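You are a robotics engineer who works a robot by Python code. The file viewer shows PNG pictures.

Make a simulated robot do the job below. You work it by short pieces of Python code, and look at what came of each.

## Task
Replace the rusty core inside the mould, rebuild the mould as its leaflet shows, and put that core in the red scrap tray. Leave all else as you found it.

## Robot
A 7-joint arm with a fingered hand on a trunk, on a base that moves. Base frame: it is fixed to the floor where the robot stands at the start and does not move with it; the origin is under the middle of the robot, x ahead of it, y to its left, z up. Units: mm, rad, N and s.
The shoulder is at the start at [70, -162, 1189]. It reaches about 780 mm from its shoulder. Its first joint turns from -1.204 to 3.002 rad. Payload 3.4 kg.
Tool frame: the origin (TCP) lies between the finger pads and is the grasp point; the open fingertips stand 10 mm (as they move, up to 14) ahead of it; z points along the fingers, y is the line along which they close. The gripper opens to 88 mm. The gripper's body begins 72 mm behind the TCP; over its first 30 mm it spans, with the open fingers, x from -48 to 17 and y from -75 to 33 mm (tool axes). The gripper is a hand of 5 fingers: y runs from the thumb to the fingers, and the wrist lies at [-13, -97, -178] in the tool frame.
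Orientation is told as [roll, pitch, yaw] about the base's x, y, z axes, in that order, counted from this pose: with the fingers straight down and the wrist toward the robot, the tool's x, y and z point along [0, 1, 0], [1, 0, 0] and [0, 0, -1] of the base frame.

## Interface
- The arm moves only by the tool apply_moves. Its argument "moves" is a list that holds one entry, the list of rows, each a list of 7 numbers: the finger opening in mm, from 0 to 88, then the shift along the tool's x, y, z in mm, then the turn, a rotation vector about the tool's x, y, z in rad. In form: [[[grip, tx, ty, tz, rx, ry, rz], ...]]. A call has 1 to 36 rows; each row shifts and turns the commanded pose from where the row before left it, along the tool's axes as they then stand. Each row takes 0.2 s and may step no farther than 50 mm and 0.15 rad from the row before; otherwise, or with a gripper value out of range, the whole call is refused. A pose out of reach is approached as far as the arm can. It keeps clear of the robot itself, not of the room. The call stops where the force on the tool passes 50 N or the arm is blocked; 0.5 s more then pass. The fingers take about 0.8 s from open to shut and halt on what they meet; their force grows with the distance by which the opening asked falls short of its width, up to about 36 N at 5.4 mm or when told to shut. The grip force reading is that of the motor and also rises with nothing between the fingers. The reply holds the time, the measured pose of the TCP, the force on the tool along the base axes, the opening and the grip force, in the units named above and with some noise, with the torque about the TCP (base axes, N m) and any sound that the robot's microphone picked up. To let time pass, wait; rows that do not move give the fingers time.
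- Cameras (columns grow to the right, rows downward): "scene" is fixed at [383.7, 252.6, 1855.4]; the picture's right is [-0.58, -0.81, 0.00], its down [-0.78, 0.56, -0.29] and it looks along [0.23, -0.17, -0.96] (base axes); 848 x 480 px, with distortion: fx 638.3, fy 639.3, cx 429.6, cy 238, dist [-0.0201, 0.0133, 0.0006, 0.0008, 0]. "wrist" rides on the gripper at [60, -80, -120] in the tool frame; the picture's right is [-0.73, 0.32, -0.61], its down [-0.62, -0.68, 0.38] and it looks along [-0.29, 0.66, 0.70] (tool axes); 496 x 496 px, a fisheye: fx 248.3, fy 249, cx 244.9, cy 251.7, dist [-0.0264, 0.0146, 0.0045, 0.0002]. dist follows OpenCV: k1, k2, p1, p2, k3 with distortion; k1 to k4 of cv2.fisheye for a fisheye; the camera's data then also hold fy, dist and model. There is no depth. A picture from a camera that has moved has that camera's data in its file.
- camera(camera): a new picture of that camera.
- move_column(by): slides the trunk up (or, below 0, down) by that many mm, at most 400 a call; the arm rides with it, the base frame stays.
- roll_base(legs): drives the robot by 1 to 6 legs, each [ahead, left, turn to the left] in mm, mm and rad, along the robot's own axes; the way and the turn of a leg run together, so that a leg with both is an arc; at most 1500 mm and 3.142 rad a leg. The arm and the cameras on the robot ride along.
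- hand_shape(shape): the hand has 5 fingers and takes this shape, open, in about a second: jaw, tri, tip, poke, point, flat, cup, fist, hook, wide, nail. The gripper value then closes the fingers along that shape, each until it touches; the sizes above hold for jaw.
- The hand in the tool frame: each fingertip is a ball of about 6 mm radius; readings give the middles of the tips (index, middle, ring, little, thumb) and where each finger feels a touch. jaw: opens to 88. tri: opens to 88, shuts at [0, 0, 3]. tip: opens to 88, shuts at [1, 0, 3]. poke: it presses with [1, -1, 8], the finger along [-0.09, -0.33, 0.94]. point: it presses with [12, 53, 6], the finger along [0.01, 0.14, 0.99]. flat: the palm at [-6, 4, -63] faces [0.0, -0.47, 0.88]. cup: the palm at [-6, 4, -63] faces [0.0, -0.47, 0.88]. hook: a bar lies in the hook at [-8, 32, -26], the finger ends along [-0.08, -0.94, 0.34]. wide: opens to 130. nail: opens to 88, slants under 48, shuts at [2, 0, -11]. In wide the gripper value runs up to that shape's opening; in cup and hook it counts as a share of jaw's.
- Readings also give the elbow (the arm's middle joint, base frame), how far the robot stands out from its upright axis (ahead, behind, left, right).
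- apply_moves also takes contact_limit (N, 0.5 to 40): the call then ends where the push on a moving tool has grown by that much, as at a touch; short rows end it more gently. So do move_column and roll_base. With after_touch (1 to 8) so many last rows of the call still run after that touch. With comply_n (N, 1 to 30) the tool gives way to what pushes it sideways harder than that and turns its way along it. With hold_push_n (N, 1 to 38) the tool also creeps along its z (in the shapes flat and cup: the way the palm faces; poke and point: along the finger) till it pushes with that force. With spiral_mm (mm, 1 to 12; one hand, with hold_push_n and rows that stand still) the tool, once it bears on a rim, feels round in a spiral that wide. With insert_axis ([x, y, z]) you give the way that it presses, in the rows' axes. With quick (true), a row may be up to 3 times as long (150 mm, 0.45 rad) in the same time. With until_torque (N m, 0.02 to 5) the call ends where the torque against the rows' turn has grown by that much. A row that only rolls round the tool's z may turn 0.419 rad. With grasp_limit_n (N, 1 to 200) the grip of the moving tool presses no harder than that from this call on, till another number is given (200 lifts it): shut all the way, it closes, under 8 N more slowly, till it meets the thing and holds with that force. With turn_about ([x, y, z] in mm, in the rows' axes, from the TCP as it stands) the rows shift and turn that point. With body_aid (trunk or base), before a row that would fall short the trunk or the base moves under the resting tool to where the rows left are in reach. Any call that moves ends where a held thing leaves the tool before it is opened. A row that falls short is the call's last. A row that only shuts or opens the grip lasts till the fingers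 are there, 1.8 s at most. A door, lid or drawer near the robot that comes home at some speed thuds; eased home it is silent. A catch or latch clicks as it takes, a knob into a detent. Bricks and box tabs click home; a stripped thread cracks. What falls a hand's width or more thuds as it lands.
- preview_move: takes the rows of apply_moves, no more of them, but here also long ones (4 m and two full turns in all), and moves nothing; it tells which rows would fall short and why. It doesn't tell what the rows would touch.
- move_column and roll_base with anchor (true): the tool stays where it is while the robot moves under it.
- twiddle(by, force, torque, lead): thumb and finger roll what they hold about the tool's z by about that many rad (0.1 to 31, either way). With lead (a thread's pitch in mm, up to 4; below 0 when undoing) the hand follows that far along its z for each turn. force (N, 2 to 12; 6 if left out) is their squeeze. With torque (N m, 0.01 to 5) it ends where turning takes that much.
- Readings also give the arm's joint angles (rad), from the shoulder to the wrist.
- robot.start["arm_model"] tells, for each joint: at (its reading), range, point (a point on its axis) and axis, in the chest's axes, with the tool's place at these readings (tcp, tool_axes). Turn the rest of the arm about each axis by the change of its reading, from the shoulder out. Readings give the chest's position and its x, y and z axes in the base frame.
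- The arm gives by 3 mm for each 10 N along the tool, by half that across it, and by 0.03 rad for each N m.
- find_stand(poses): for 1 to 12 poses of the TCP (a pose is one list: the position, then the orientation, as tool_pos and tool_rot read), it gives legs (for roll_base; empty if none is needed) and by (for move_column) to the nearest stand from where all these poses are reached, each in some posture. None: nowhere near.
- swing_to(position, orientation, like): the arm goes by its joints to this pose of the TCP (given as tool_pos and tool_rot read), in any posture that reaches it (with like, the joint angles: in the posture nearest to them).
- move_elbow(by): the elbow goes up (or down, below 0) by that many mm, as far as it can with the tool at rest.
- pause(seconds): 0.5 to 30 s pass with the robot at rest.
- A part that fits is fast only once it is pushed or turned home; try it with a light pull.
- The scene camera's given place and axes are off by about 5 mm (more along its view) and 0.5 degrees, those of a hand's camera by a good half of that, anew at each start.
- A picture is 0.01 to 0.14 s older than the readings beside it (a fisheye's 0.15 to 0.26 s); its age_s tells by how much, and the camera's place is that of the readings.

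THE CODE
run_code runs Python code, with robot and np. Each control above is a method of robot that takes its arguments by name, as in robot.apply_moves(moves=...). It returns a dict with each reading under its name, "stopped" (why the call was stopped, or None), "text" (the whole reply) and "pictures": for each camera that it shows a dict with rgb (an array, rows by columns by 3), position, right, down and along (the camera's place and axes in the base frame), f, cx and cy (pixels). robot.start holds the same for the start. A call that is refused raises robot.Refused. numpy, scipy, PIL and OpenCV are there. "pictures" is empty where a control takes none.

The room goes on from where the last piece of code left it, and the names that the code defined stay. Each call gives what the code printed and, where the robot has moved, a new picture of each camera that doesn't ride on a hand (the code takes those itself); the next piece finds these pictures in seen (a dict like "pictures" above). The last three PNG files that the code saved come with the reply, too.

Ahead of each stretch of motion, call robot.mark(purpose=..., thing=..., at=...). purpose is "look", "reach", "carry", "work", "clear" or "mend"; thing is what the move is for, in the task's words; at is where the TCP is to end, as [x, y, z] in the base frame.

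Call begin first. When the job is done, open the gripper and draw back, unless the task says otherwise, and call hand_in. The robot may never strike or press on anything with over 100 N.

Request:
begin()

```text
The code runs in /workdir/runs/start0.
time_s: 0.0
tool_pos: [447.4, 91.8, 1106.3]
tool_rot: [0.002, 0.002, -0.001]
contact_force: [0.4, 0.4, 0.1]
torque: [0.0, -0.02, 0.01]
width: 87.5
gripper_force: 0.0
shape: jaw
fingertips: [[4.7, 48.9, 1.8], [-9.7, 50.2, 3.3], [-23.7, 49.6, -0.1], [-36.1, 47.4, -16.7], [-0.4, -49.8, 1.4]]
joint angles: [2.093, 0.141, -1.768, 1.892, -1.758, 1.407, -1.363]
elbow: [340.9, -176.5, 1337.2]
trunk travel left (down, up): [-675.0, 265.0]
robot x, y, heading: [-1.4, 1.0, 0.001]
stands out: [512.0, 261.0, 261.0, 261.0]
chest position: [1.3, -0.4, 1189.0]
chest axes: [[1.0, 0.0, -0.0008], [0.0, 1.0, 0.0007], [0.0008, -0.0007, 1.0]]
at 0 s; pictures: scene
```

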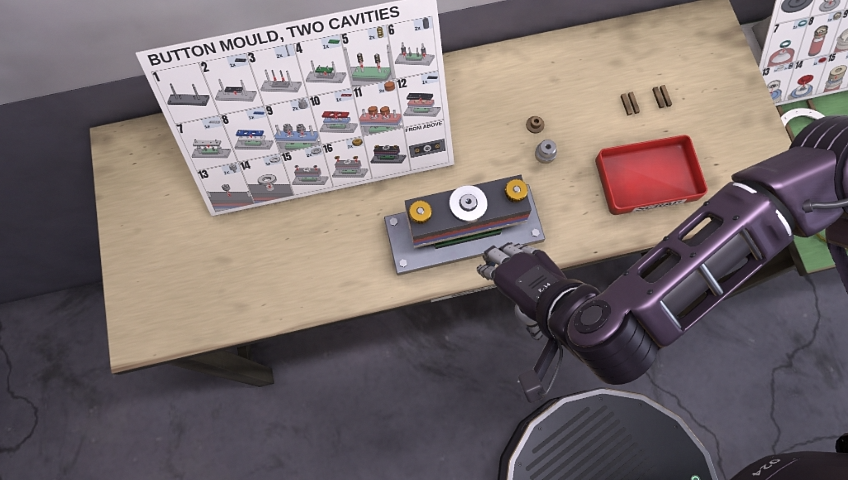

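```python
import numpy as np, cv2
from PIL import Image
print(robot.start.keys())
print(robot.start['arm_model'])
p=robot.start['pictures']['scene']
print({k:v for k,v in p.items() if k!='rgb'})
im=p['rgb']
Image.fromarray(im[0:230,120:470]).resize((1750,1150),Image.LANCZOS).save('a.png')
Image.fromarray(im[70:300,370:720]).resize((1750,1150),Image.LANCZOS).save('b.png')
w=robot.camera(camera='wrist')
print({k:v for k,v in w['pictures']['wrist'].items() if k!='rgb'})
Image.fromarray(w['pictures']['wrist']['rgb']).resize((992,992),Image.LANCZOS).save('c.png')
```

```text
dict_keys(['stopped', 'text', 'time_s', 'tool_pos', 'tool_rot', 'contact_force', 'torque', 'width', 'gripper_force', 'shape', 'fingertips', 'joint angles', 'elbow', 'trunk travel left (down, up)', 'robot x, y, heading', 'stands out', 'chest position', 'chest axes', 'pictures', 'arm_model'])
{'at': [2.09335, 0.14172, -1.76872, 1.89194, -1.75667, 1.40726, -1.36363], 'range': [[-1.15192, 2.96706], [-0.40143, 2.56563], [-2.56563, 2.56563], [0.03491, 2.51327], [-2.86234, 2.86234], [-1.41372, 1.41372], [-3.00197, 3.00197]], 'point': [[69.0, -94.3, 0.1], [69.0, -160.8, 0.2], [148.5, -173.9, 46.0], [340.2, -176.7, 150.1], [360.0, -91.1, 141.5], [348.7, 80.3, 96.7], [381.9, 80.2, 52.8]], 'axis': [[0.0, -1.0, 0.0007], [0.4997, -0.0006, -0.8662], [0.8575, -0.1409, 0.4948], [-0.4659, 0.1952, 0.863], [-0.0635, 0.9655, -0.2527], [-0.7812, -0.2057, -0.5894], [0.6024, -0.0006, -0.7982]], 'slides': [False, False, False, False, False, False, False], 'tcp': [445.8, 92.8, -81.1], 'tool_axes': [[0.0003, 1.0, -0.0005], [1.0, -0.0003, 0.0007], [0.0007, -0.0005, -1.0]]}
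{'position': array([ 383.7,  252.6, 1855.4]), 'right': array([-0.5845, -0.8114,  0.    ]), 'down': array([-0.7769,  0.5597, -0.2882]), 'along': array([ 0.2338, -0.1685, -0.9576]), 'f': 638.3, 'cx': 429.6, 'cy': 238.0, 'fy': 639.3, 'dist': array([-0.0201,  0.0133,  0.0006,  0.0008,  0.    ]), 'model': 'radial', 'age_s': 0.033}
{'position': array([ 366.6,  151.3, 1226. ]), 'right': array([ 0.323 , -0.7264,  0.6066]), 'down': array([-0.6823, -0.623 , -0.3827]), 'along': array([ 0.6558, -0.2902, -0.6969]), 'f': 248.3, 'cx': 244.9, 'cy': 251.7, 'fy': 249.0, 'dist': array([-0.0264,  0.0146,  0.0045,  0.0002]), 'model': 'fisheye', 'age_s': 0.234}
at 0 s; pictures: a.png, b.png, c.png
```

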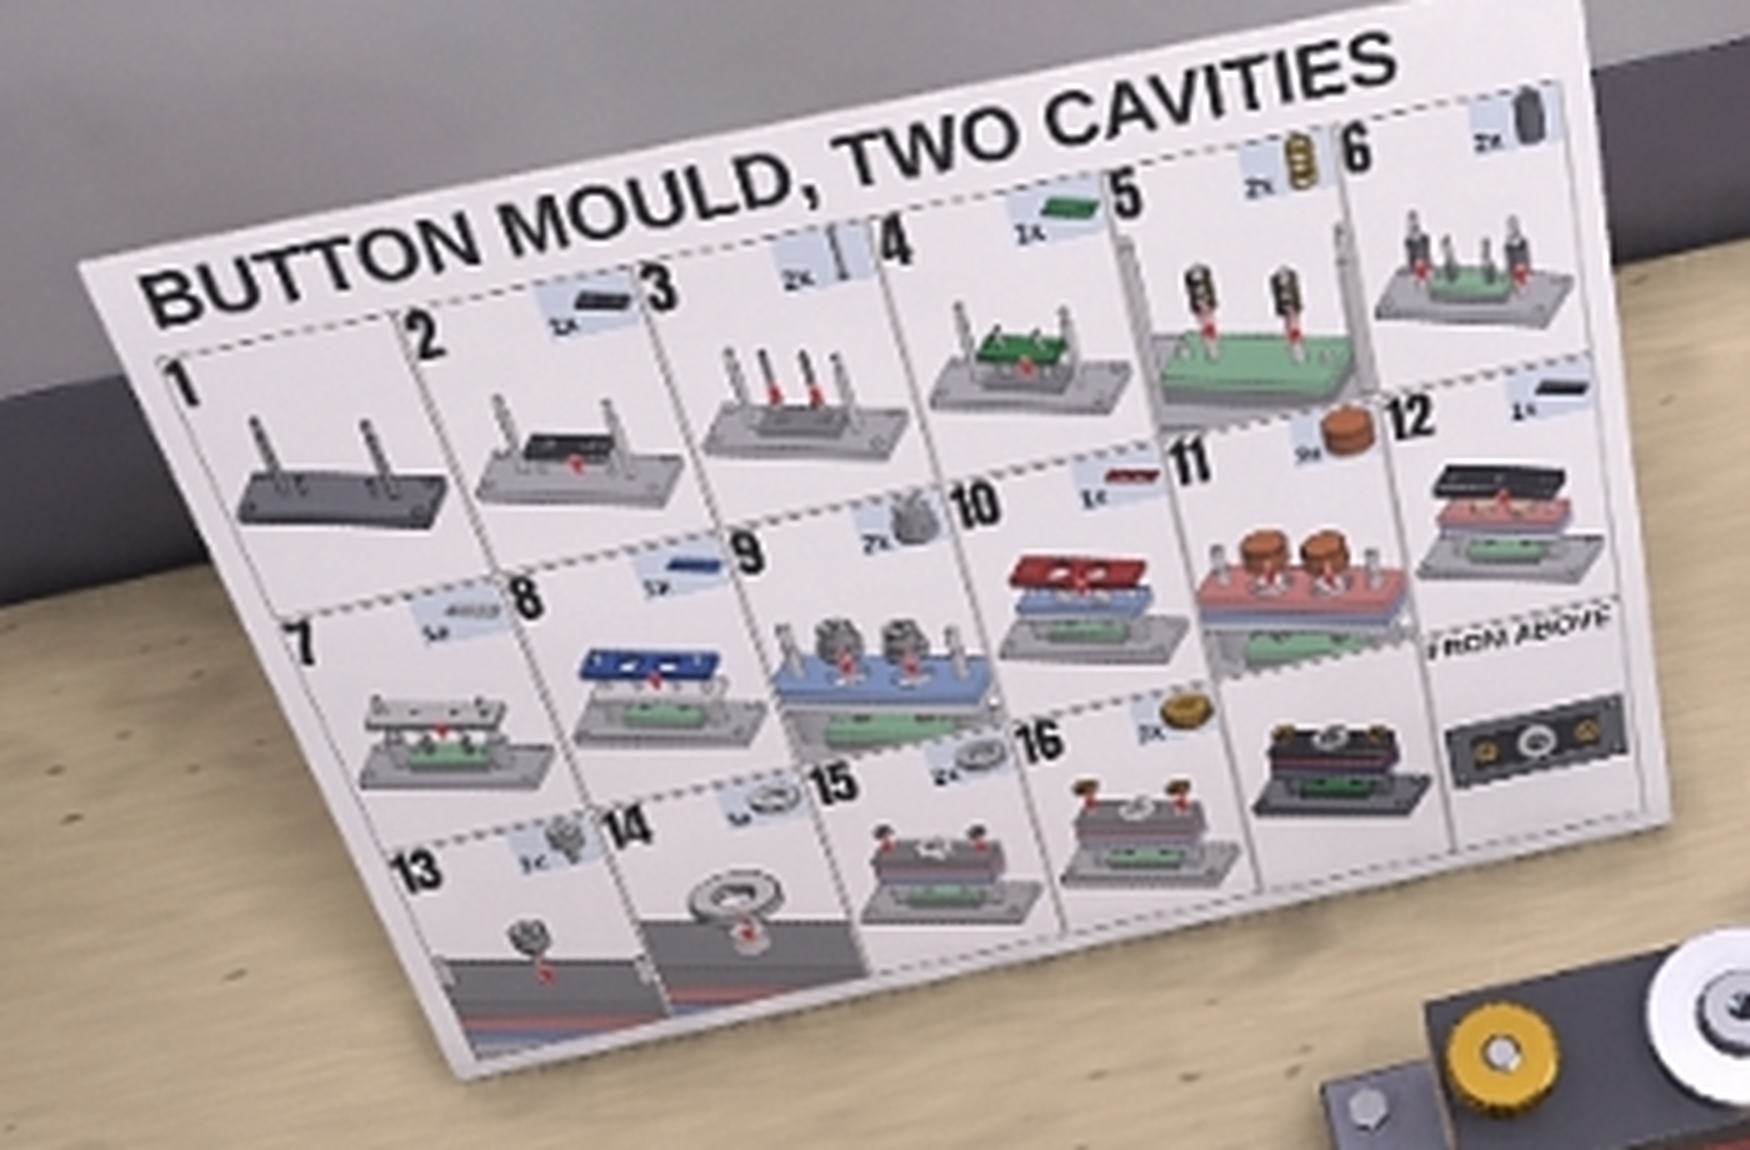

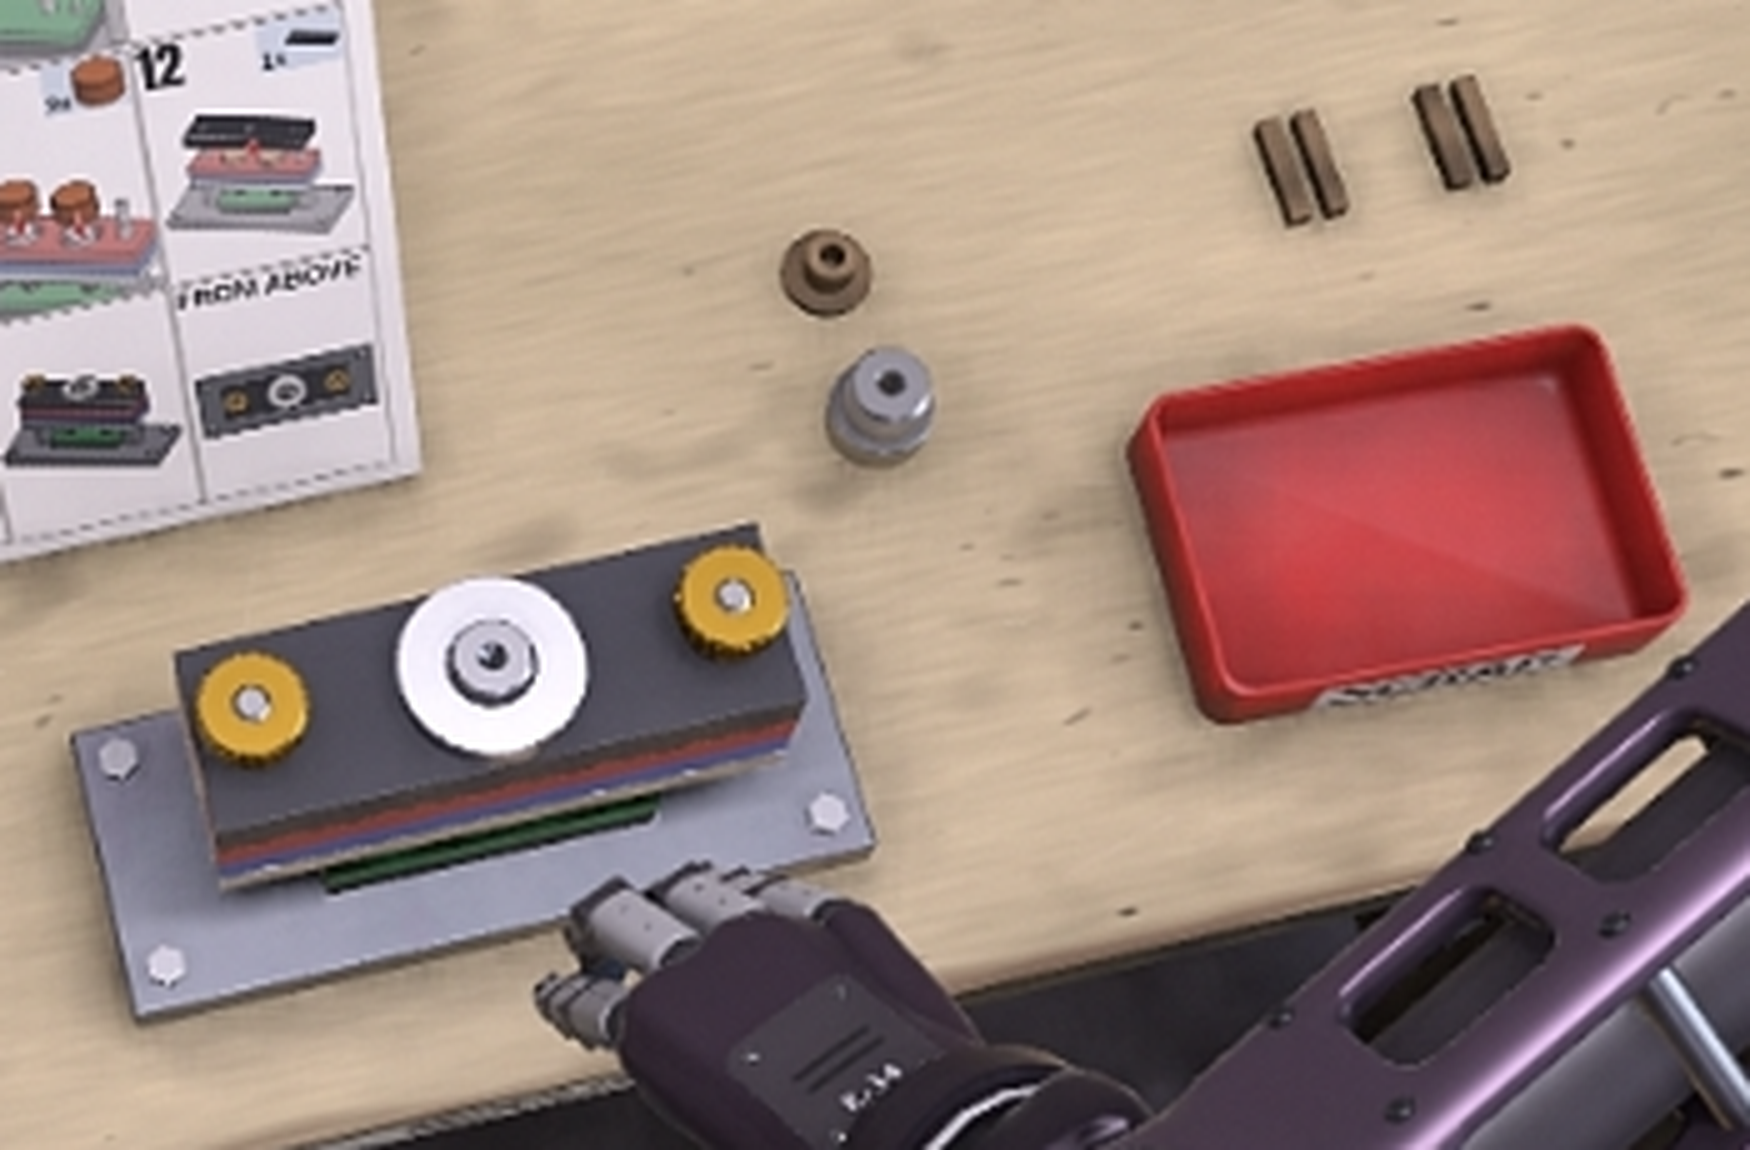

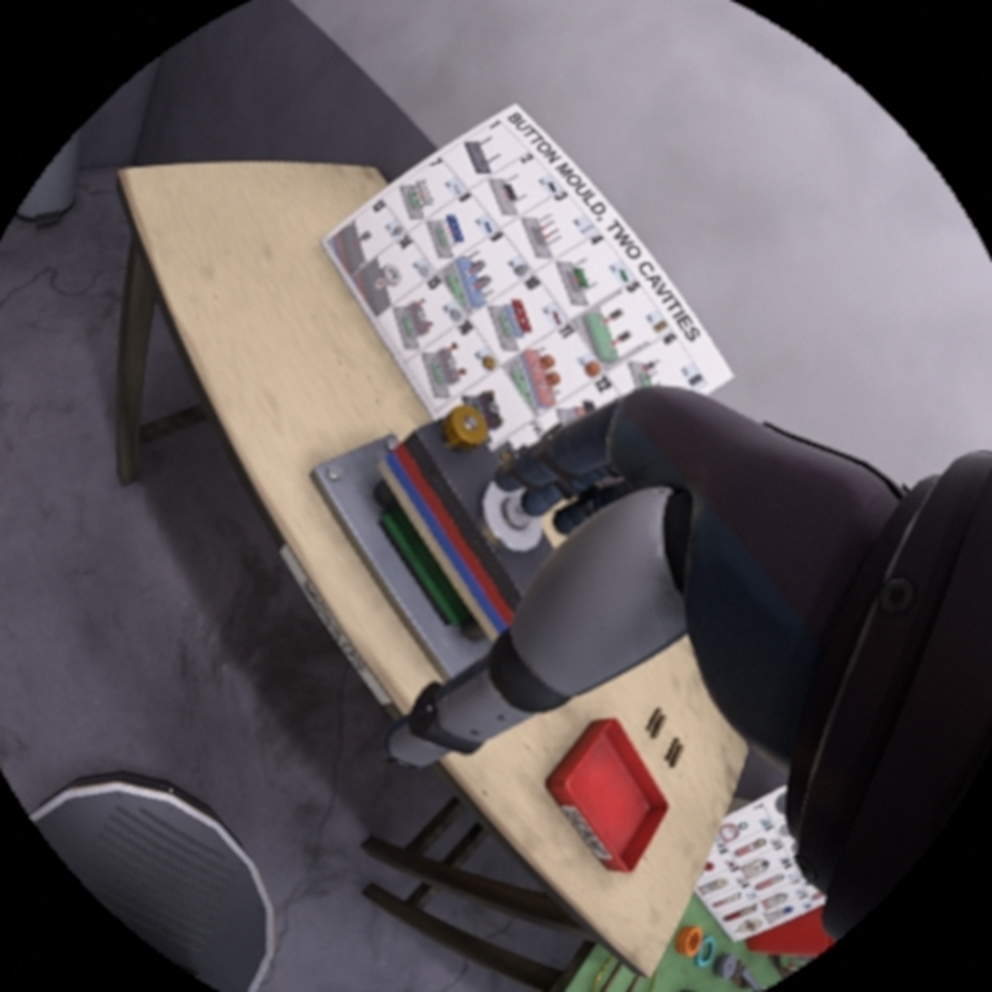

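```python
from scipy.spatial.transform import Rotation as Rot
from scipy.optimize import least_squares
def camR(p):
    R=np.array([p['right'],p['down'],p['along']],float)
    u,s,vt=np.linalg.svd(R); return u@vt
def proj(p,X):
    X=np.atleast_2d(np.array(X,float)); c=(X-p['position'])@camR(p).T
    d=np.array(p['dist'])
    if p['model']=='fisheye':
        r=np.hypot(c[:,0],c[:,1]); th=np.arctan2(r,c[:,2])
        td=th*(1+d[0]*th**2+d[1]*th**4+d[2]*th**6+d[3]*th**8)
        x=td*c[:,0]/np.maximum(r,1e-9); y=td*c[:,1]/np.maximum(r,1e-9)
    else:
        a=c[:,0]/c[:,2]; b=c[:,1]/c[:,2]; r2=a*a+b*b
        k=1+d[0]*r2+d[1]*r2**2+d[4]*r2**3
        x=a*k+2*d[2]*a*b+d[3]*(r2+2*a*a); y=b*k+d[2]*(r2+2*b*b)+2*d[3]*a*b
    return np.stack([p['f']*x+p['cx'],p['fy']*y+p['cy']],1)
def ray(p,uv):
    d=np.array(p['dist']); x=(uv[0]-p['cx'])/p['f']; y=(uv[1]-p['cy'])/p['fy']
    if p['model']=='fisheye':
        td=np.hypot(x,y); th=td
        for i in range(30): th=td/(1+d[0]*th**2+d[1]*th**4+d[2]*th**6+d[3]*th**8)
        v=np.array([np.sin(th)*x/max(td,1e-9),np.sin(th)*y/max(td,1e-9),np.cos(th)])
    else:
        q=cv2.undistortPoints(np.array([[[x,y]]],float),np.eye(3),d)[0,0]
        v=np.array([q[0],q[1],1.]); v/=np.linalg.norm(v)
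    return camR(p).T@v
def onz(p,uv,z):
    v=ray(p,uv); return p['position']+v*(z-p['position'][2])/v[2]
def tri(obs):
    A=np.zeros((3,3));b=np.zeros(3)
    for p,uv in obs:
        v=ray(p,uv);M=np.eye(3)-np.outer(v,v);A+=M;b+=M@p['position']
    X=np.linalg.solve(A,b)
    e=[np.linalg.norm(np.cross(ray(p,uv),X-p['position'])) for p,uv in obs]
    return X.round(1),np.round(e,1)
def shot(cam,n=6):
    ps=[robot.camera(camera=cam)['pictures'][cam] for i in range(n)]
    p=dict(ps[-1]); use=ps[1:] if n>2 else ps
    p['rgb']=np.mean([q['rgb'].astype(float) for q in use],0)
    for k in ['position','right','down','along']: p[k]=np.mean([q[k] for q in use],0)
    return p
def crop(p,x0,y0,x1,y1,s,name,grid=10,pts=None,gamma=1.0):
    im=np.clip(p['rgb'],0,255)[y0:y1,x0:x1].astype(np.float32)
    im=cv2.resize(im,None,fx=s,fy=s,interpolation=cv2.INTER_CUBIC)
    im=np.ascontiguousarray((255*(np.clip(im,0,255)/255)**gamma).astype(np.uint8))
    if grid:
        for x in range((x0//grid+1)*grid,x1,grid):
            X=int((x-x0+.5)*s); cv2.line(im,(X,0),(X,8),(0,255,255),1); cv2.putText(im,str(x),(X-12,20),0,0.4,(0,255,255),1)
        for y in range((y0//grid+1)*grid,y1,grid):
            Y=int((y-y0+.5)*s); cv2.line(im,(0,Y),(8,Y),(0,255,255),1); cv2.putText(im,str(y),(10,Y+4),0,0.4,(0,255,255),1)
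    if pts is not None:
        for u,v in pts: cv2.circle(im,(int((u-x0+.5)*s),int((v-y0+.5)*s)),1,(255,0,255),-1)
    if name: Image.fromarray(im).save(name)
    return im
S0=shot('scene',12); W0=shot('wrist',12)
crop(S0,375,165,555,285,9,'a.png')
crop(W0,140,190,290,350,8,'b.png',gamma=0.7)
# rectified leaflet
src=np.float32([[136,52],[434,-9],[453.5,164],[212,215]])
H=cv2.getPerspectiveTransform(src,np.float32([[0,0],[1800,0],[1800,1250],[0,1250]]))
Image.fromarray(np.clip(cv2.warpPerspective(S0['rgb'].astype(np.float32),H,(1800,1250),flags=cv2.INTER_LANCZOS4),0,255).astype(np.uint8)).save('c.png')
```

```text
at 0 s; pictures: a.png, b.png, c.png
```

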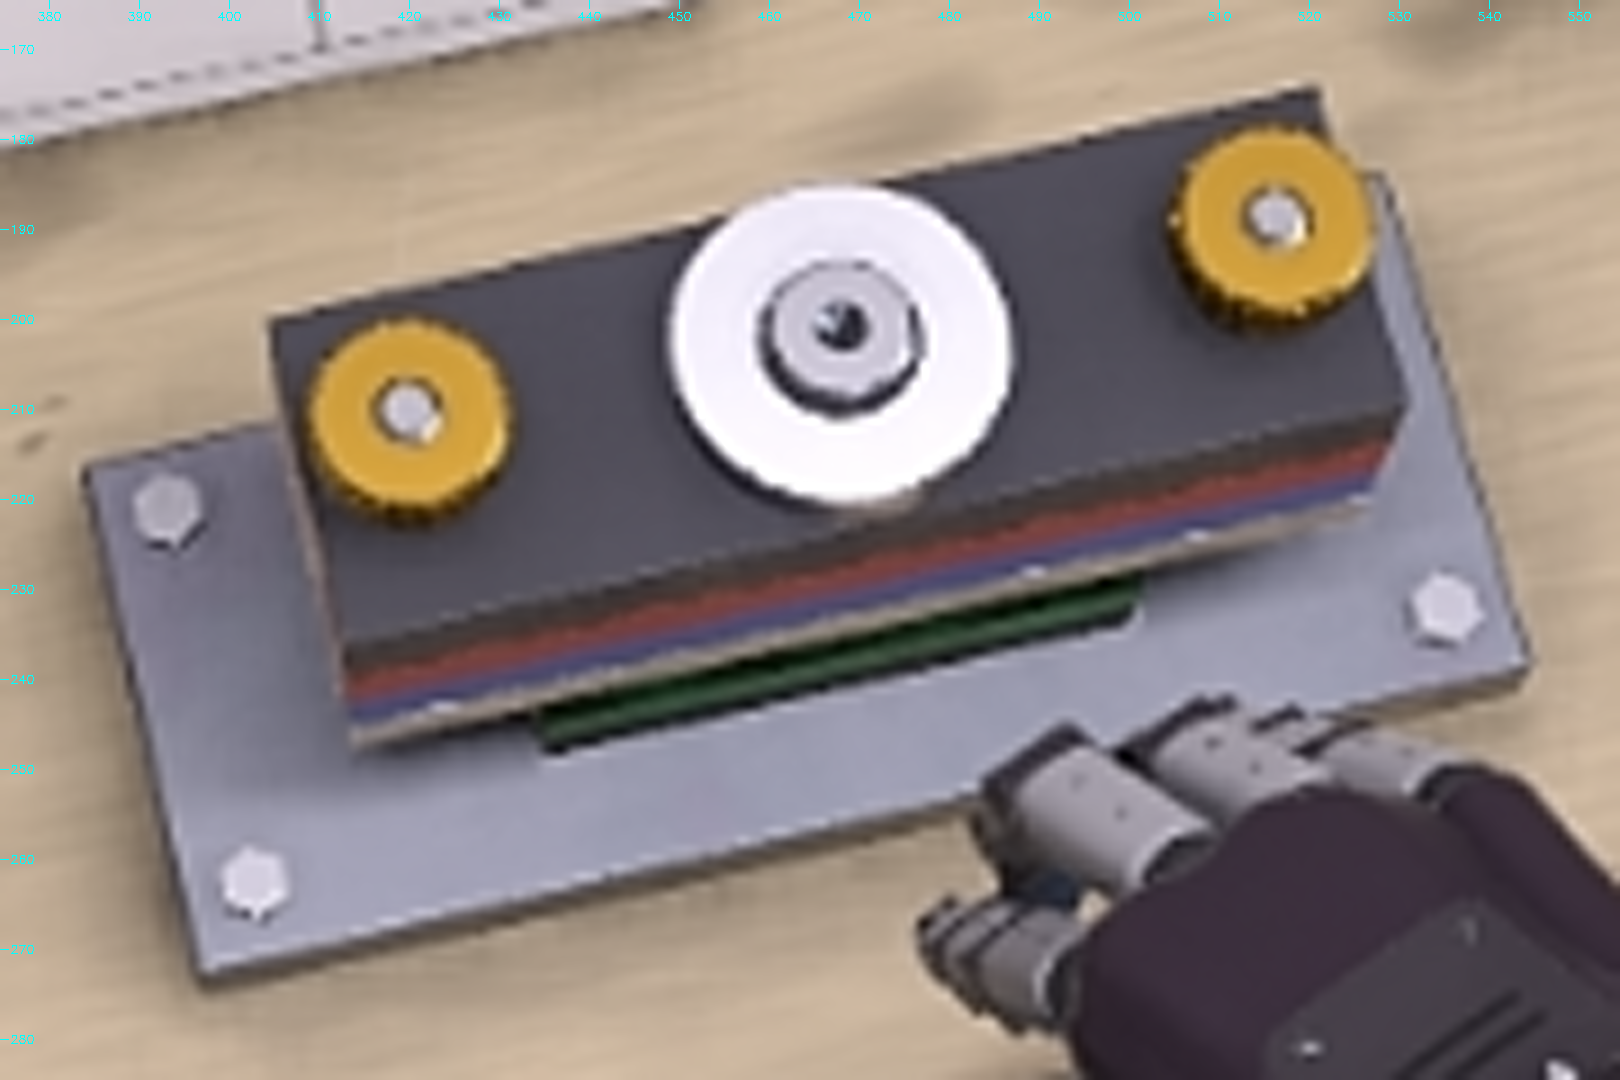

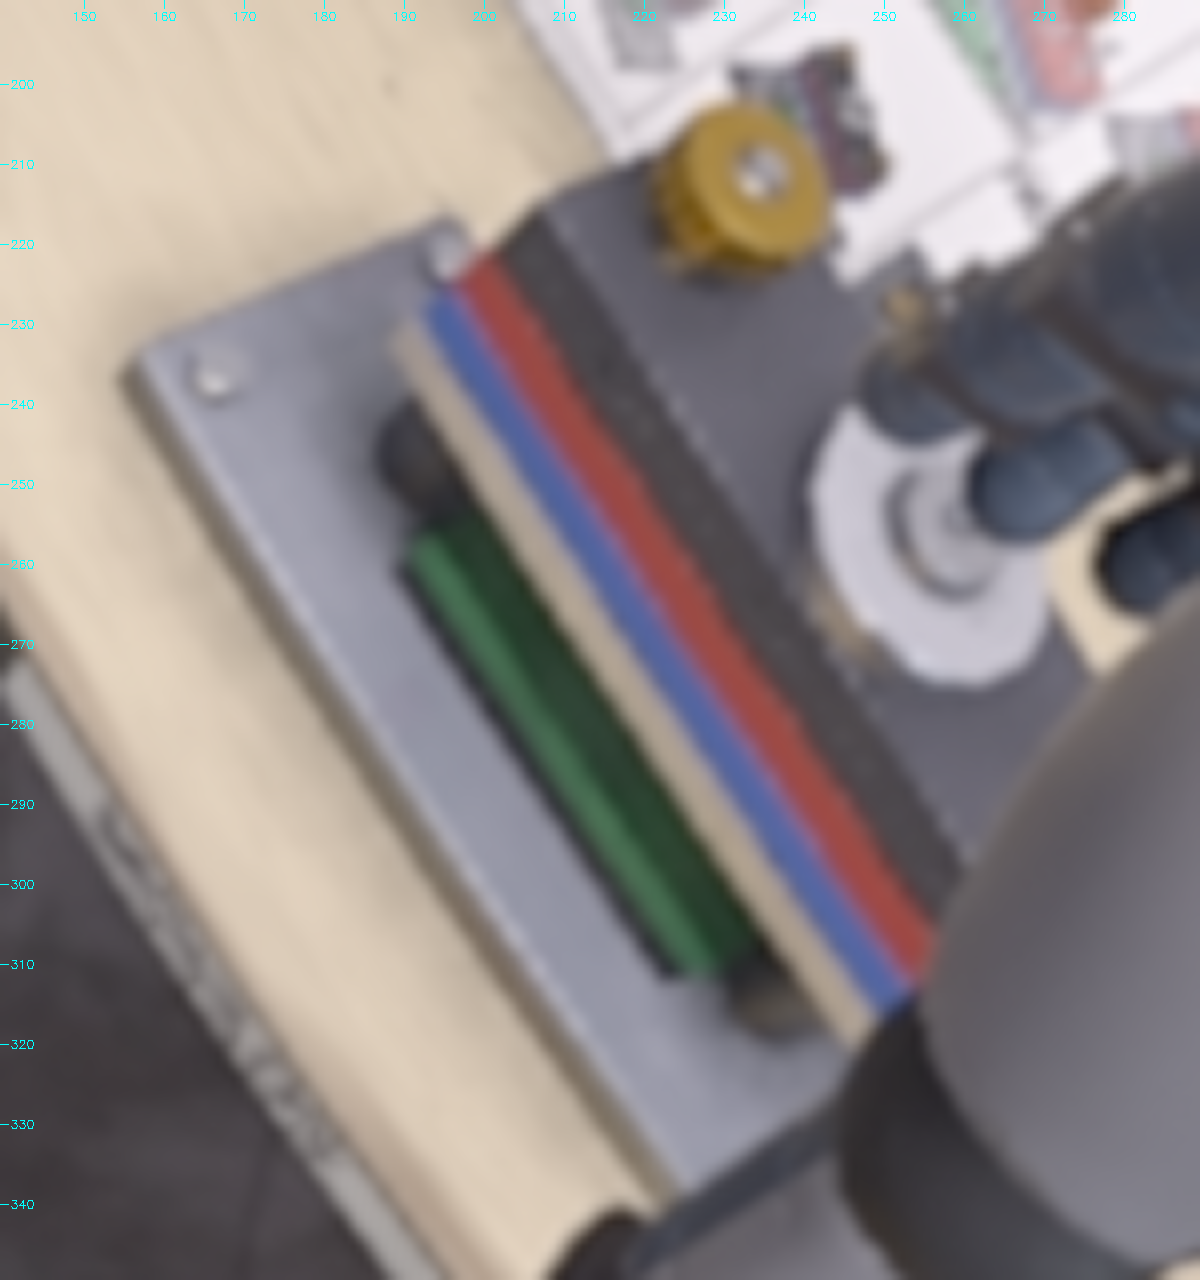

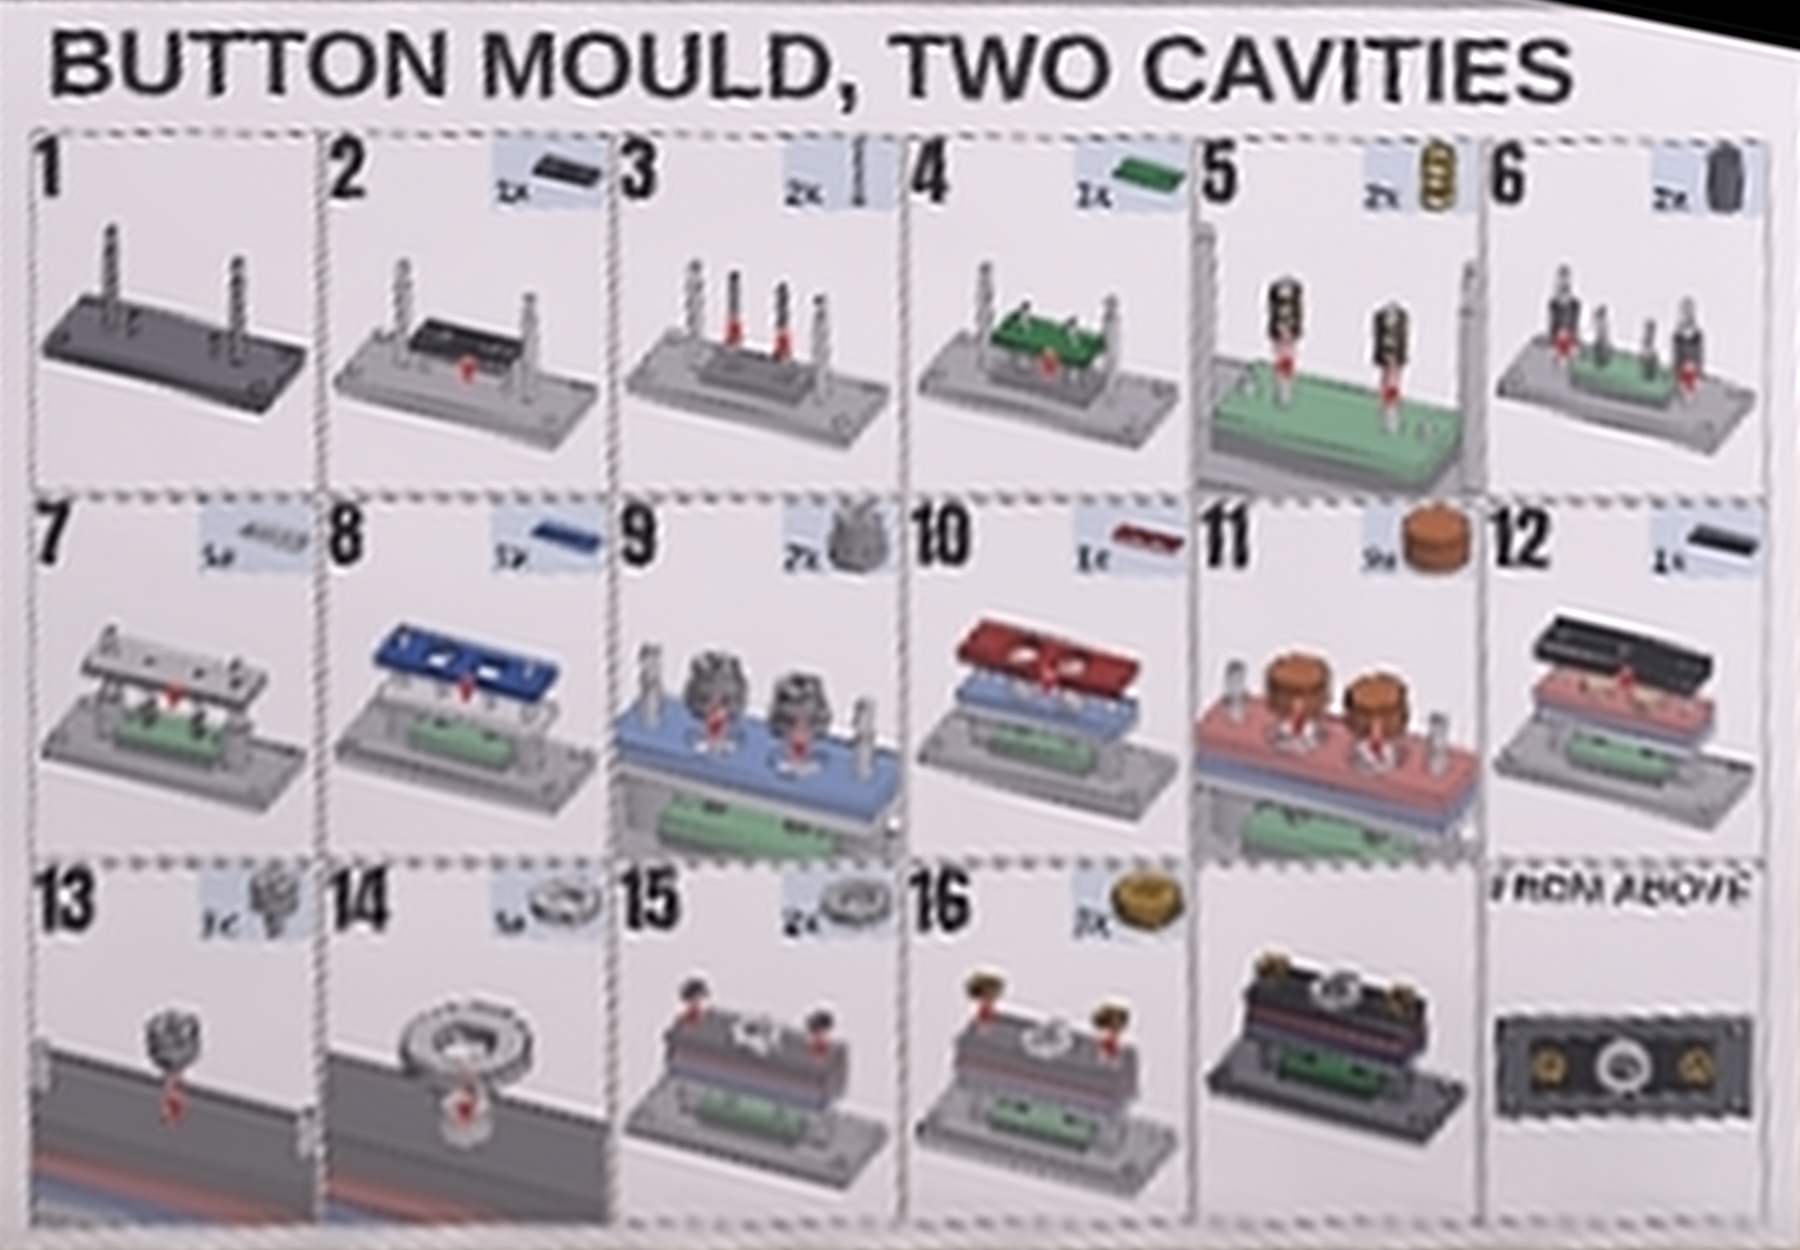

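```python
def sc(x,y): return (375+x/9-.5,165+y/9-.5)
def wc(x,y): return (140+x/8-.5,190+y/8-.5)
pairs={'studL':(sc(408,410),wc(762,170)),
'boltFL':(sc(255,882),wc(213,378)),
'baseFL':(sc(200,975),wc(138,358)),
'baseBL':(sc(83,468),wc(452,213)),
'topFL':(sc(343,650),wc(540,205)),
'topFLb':(sc(345,682),wc(492,250)),
'supFLb':(sc(352,750),wc(385,350)),
'baseFR':(sc(1530,662),wc(690,1195)),
}
for k,(a,b) in pairs.items(): print(k,tri([(S0,a),(W0,b)]))
crop(W0,250,330,370,460,8,'a.png',gamma=0.8)
crop(S0,510,70,720,225,8,'b.png')
```

```text
studL (array([636.8,  91.4, 991.1]), array([3.9, 3.9]))
boltFL (array([617.6, 141.3, 858.3]), array([5.2, 5.2]))
baseFL (array([609.6, 158.1, 857.3]), array([4.3, 4.3]))
baseBL (array([700.7, 121.3, 858. ]), array([4.4, 4.4]))
topFL (array([616.1, 118.5, 967.9]), array([3.1, 3.1]))
topFLb (array([615.9, 118.8, 950.6]), array([3.2, 3.2]))
supFLb (array([616.5, 119. , 906.3]), array([4., 4.]))
baseFR (array([529.9, -70.8, 827.1]), array([16.2, 16.2]))
at 0 s; pictures: a.png, b.png
```

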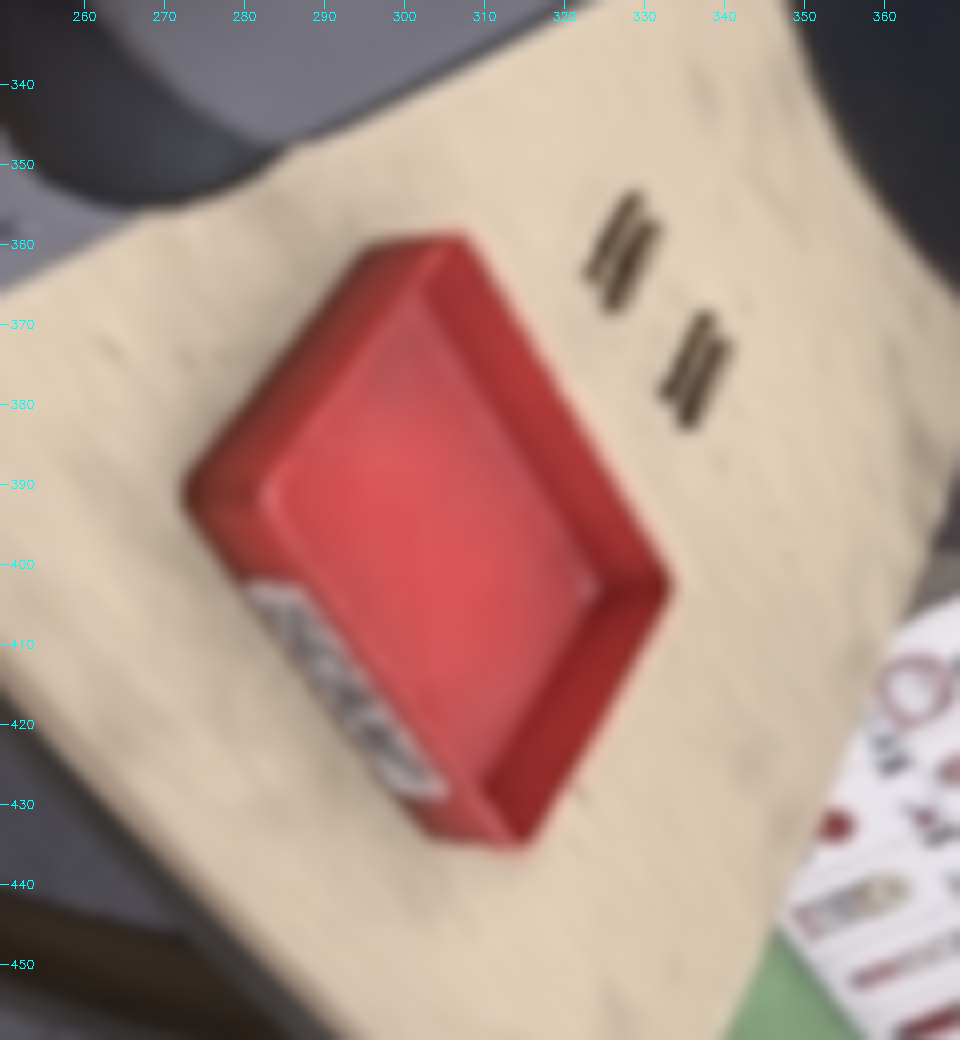

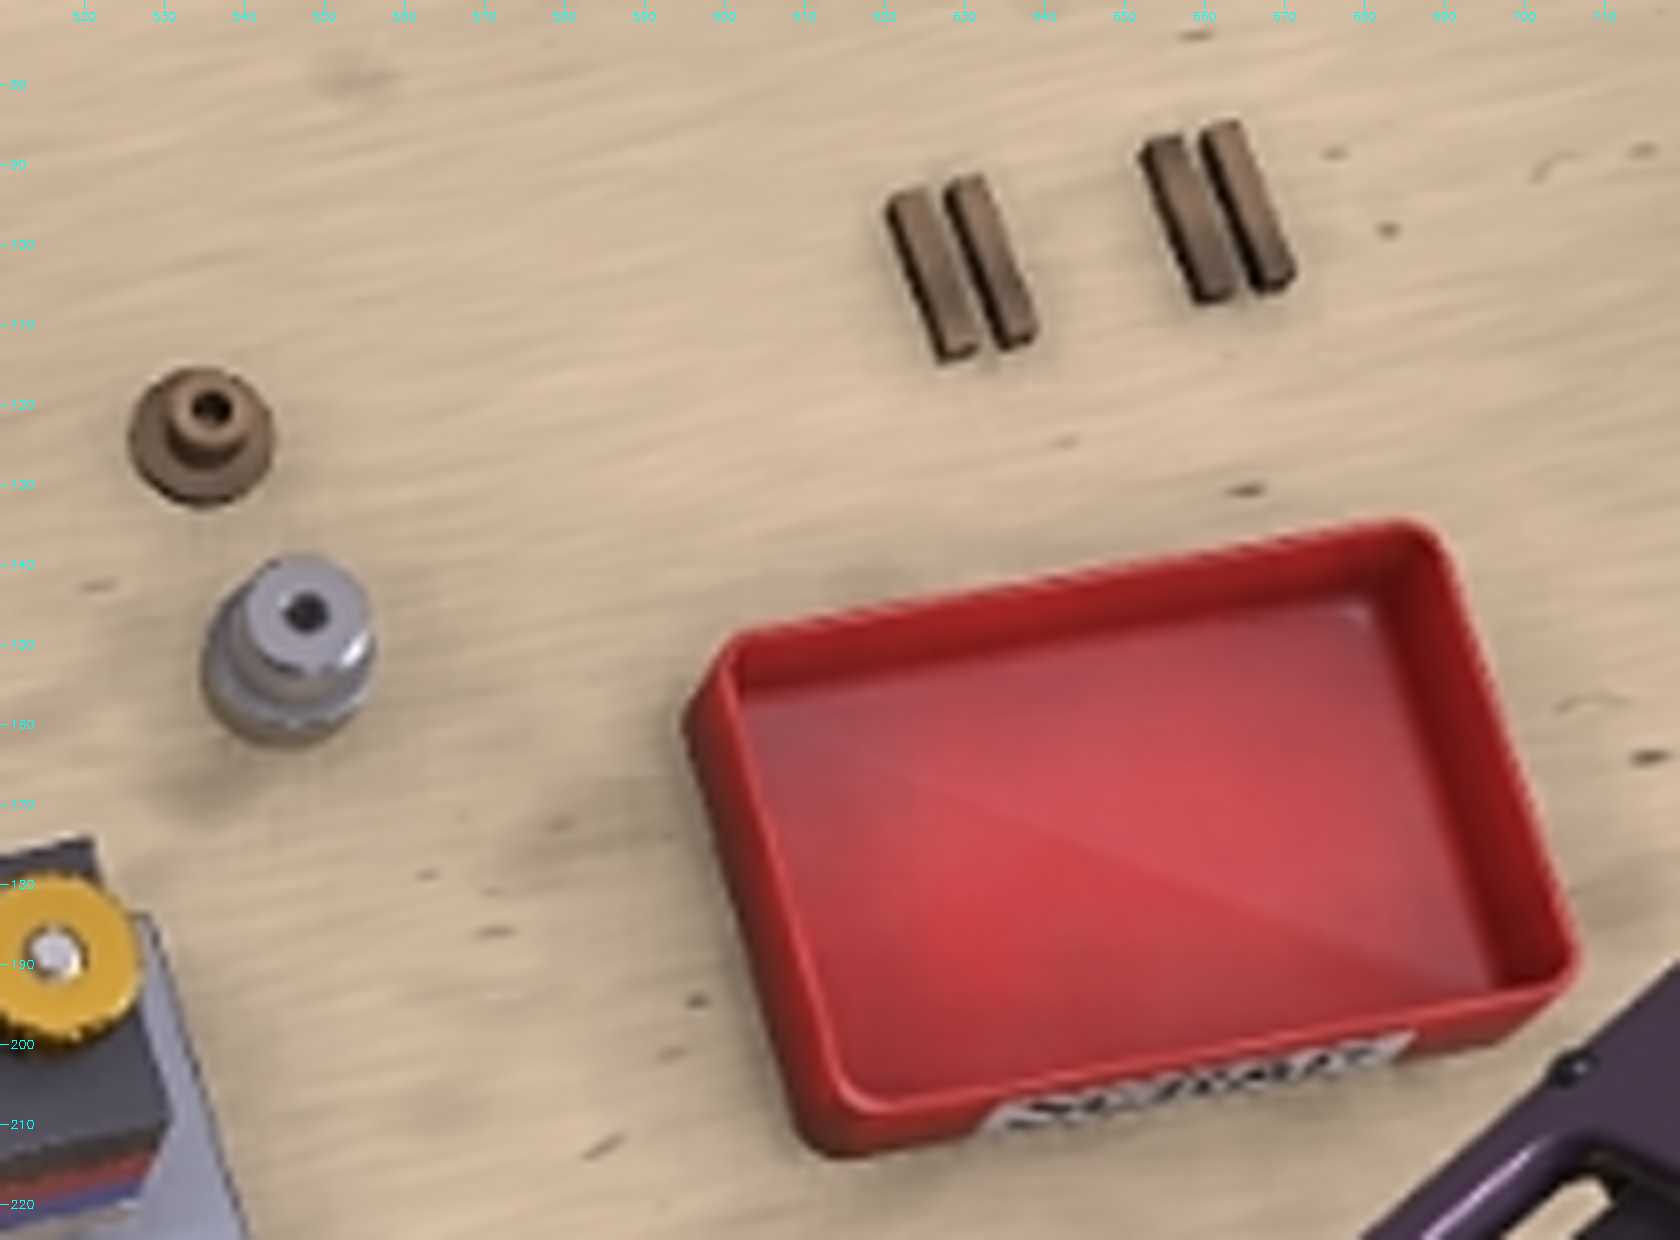

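```python
def s2(x,y): return (510+x/8-.5,70+y/8-.5)
def w2(x,y): return (250+x/8-.5,330+y/8-.5)
print('rest1',tri([(S0,s2(962,265)),(W0,w2(622,252))]))
print('rest2',tri([(S0,s2(1218,210)),(W0,w2(696,370))]))
print('trayBL',tri([(S0,s2(735,640)),(W0,w2(460,237))]))
print('trayFR',tri([(S0,s2(1570,970)),(W0,w2(520,845))]))
for k,uv,z in [('studL',sc(408,410),991),('studR',sc(1275,217),991),('sprue',sc(842,325),985),
 ('tFL',sc(343,650),968),('tBL',sc(270,318),968),('tBR',sc(1319,87),968),('tFR',sc(1408,405),968),
 ('bFL',sc(200,975),857),('bBL',sc(83,468),857),('bBR',sc(1385,172),857),('bFR',sc(1530,662),857),
 ('core',s2(307,612),878),('stand',s2(211,408),870)]:
    print(k,onz(S0,uv,z).round(1))
def topview(p,z,x0,x1,y0,y1,s,name,step=50,gamma=1):
    # image up = +x, left = +y
    H=int((x1-x0)*s);W=int((y1-y0)*s)
    yy,xx=np.meshgrid(y1-(np.arange(W)+.5)/s,x1-(np.arange(H)+.5)/s)
    uv=proj(p,np.stack([xx.ravel(),yy.ravel(),np.full(xx.size,z)],1)).reshape(H,W,2).astype(np.float32)
    im=cv2.remap(p['rgb'].astype(np.float32),uv[...,0],uv[...,1],cv2.INTER_CUBIC)
    im=np.ascontiguousarray((255*(np.clip(im,0,255)/255)**gamma).astype(np.uint8))
    if step:
      for x in range(int(np.ceil(x0/step)*step),int(x1),step):
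        cv2.putText(im,str(x),(2,int((x1-x)*s)+4),0,0.4,(0,255,255),1)
        for y in range(int(np.ceil(y0/step)*step),int(y1),step):
            cv2.drawMarker(im,(int((y1-y)*s),int((x1-x)*s)),(0,255,255),cv2.MARKER_CROSS,7,1)
      for y in range(int(np.ceil(y0/step)*step),int(y1),step): cv2.putText(im,str(y),(int((y1-y)*s)-12,12),0,0.4,(0,255,255),1)
    if name: Image.fromarray(im).save(name)
    return im
topview(S0,848,250,1100,-650,650,1.3,'a.png');
```

```text
rest1 (array([ 628.9, -366.2,  832.8]), array([0.3, 0.3]))
rest2 (array([ 605. , -421.7,  833.9]), array([0.9, 0.9]))
trayBL (array([ 582.8, -251.2,  861.1]), array([0.4, 0.4]))
trayFR (array([ 421.6, -343.4,  863.1]), array([2.4, 2.4]))
studL [636.8  87.5 991. ]
studR [582.  -44.8 991. ]
sprue [609.5  21.2 985. ]
tFL [616.4 115.4 968. ]
tBL [669.8  92.2 968. ]
tBR [601.2 -72.9 968. ]
tFR [548.7 -50.1 968. ]
bFL [611.  153.9 857. ]
bBL [701.8 116.8 857. ]
bBR [ 607.9 -113.1  857. ]
bFR [517.7 -75.3 857. ]
core [ 637.  -173.7  878. ]
stand [ 688.1 -190.5  870. ]
at 0 s; pictures: a.png
```

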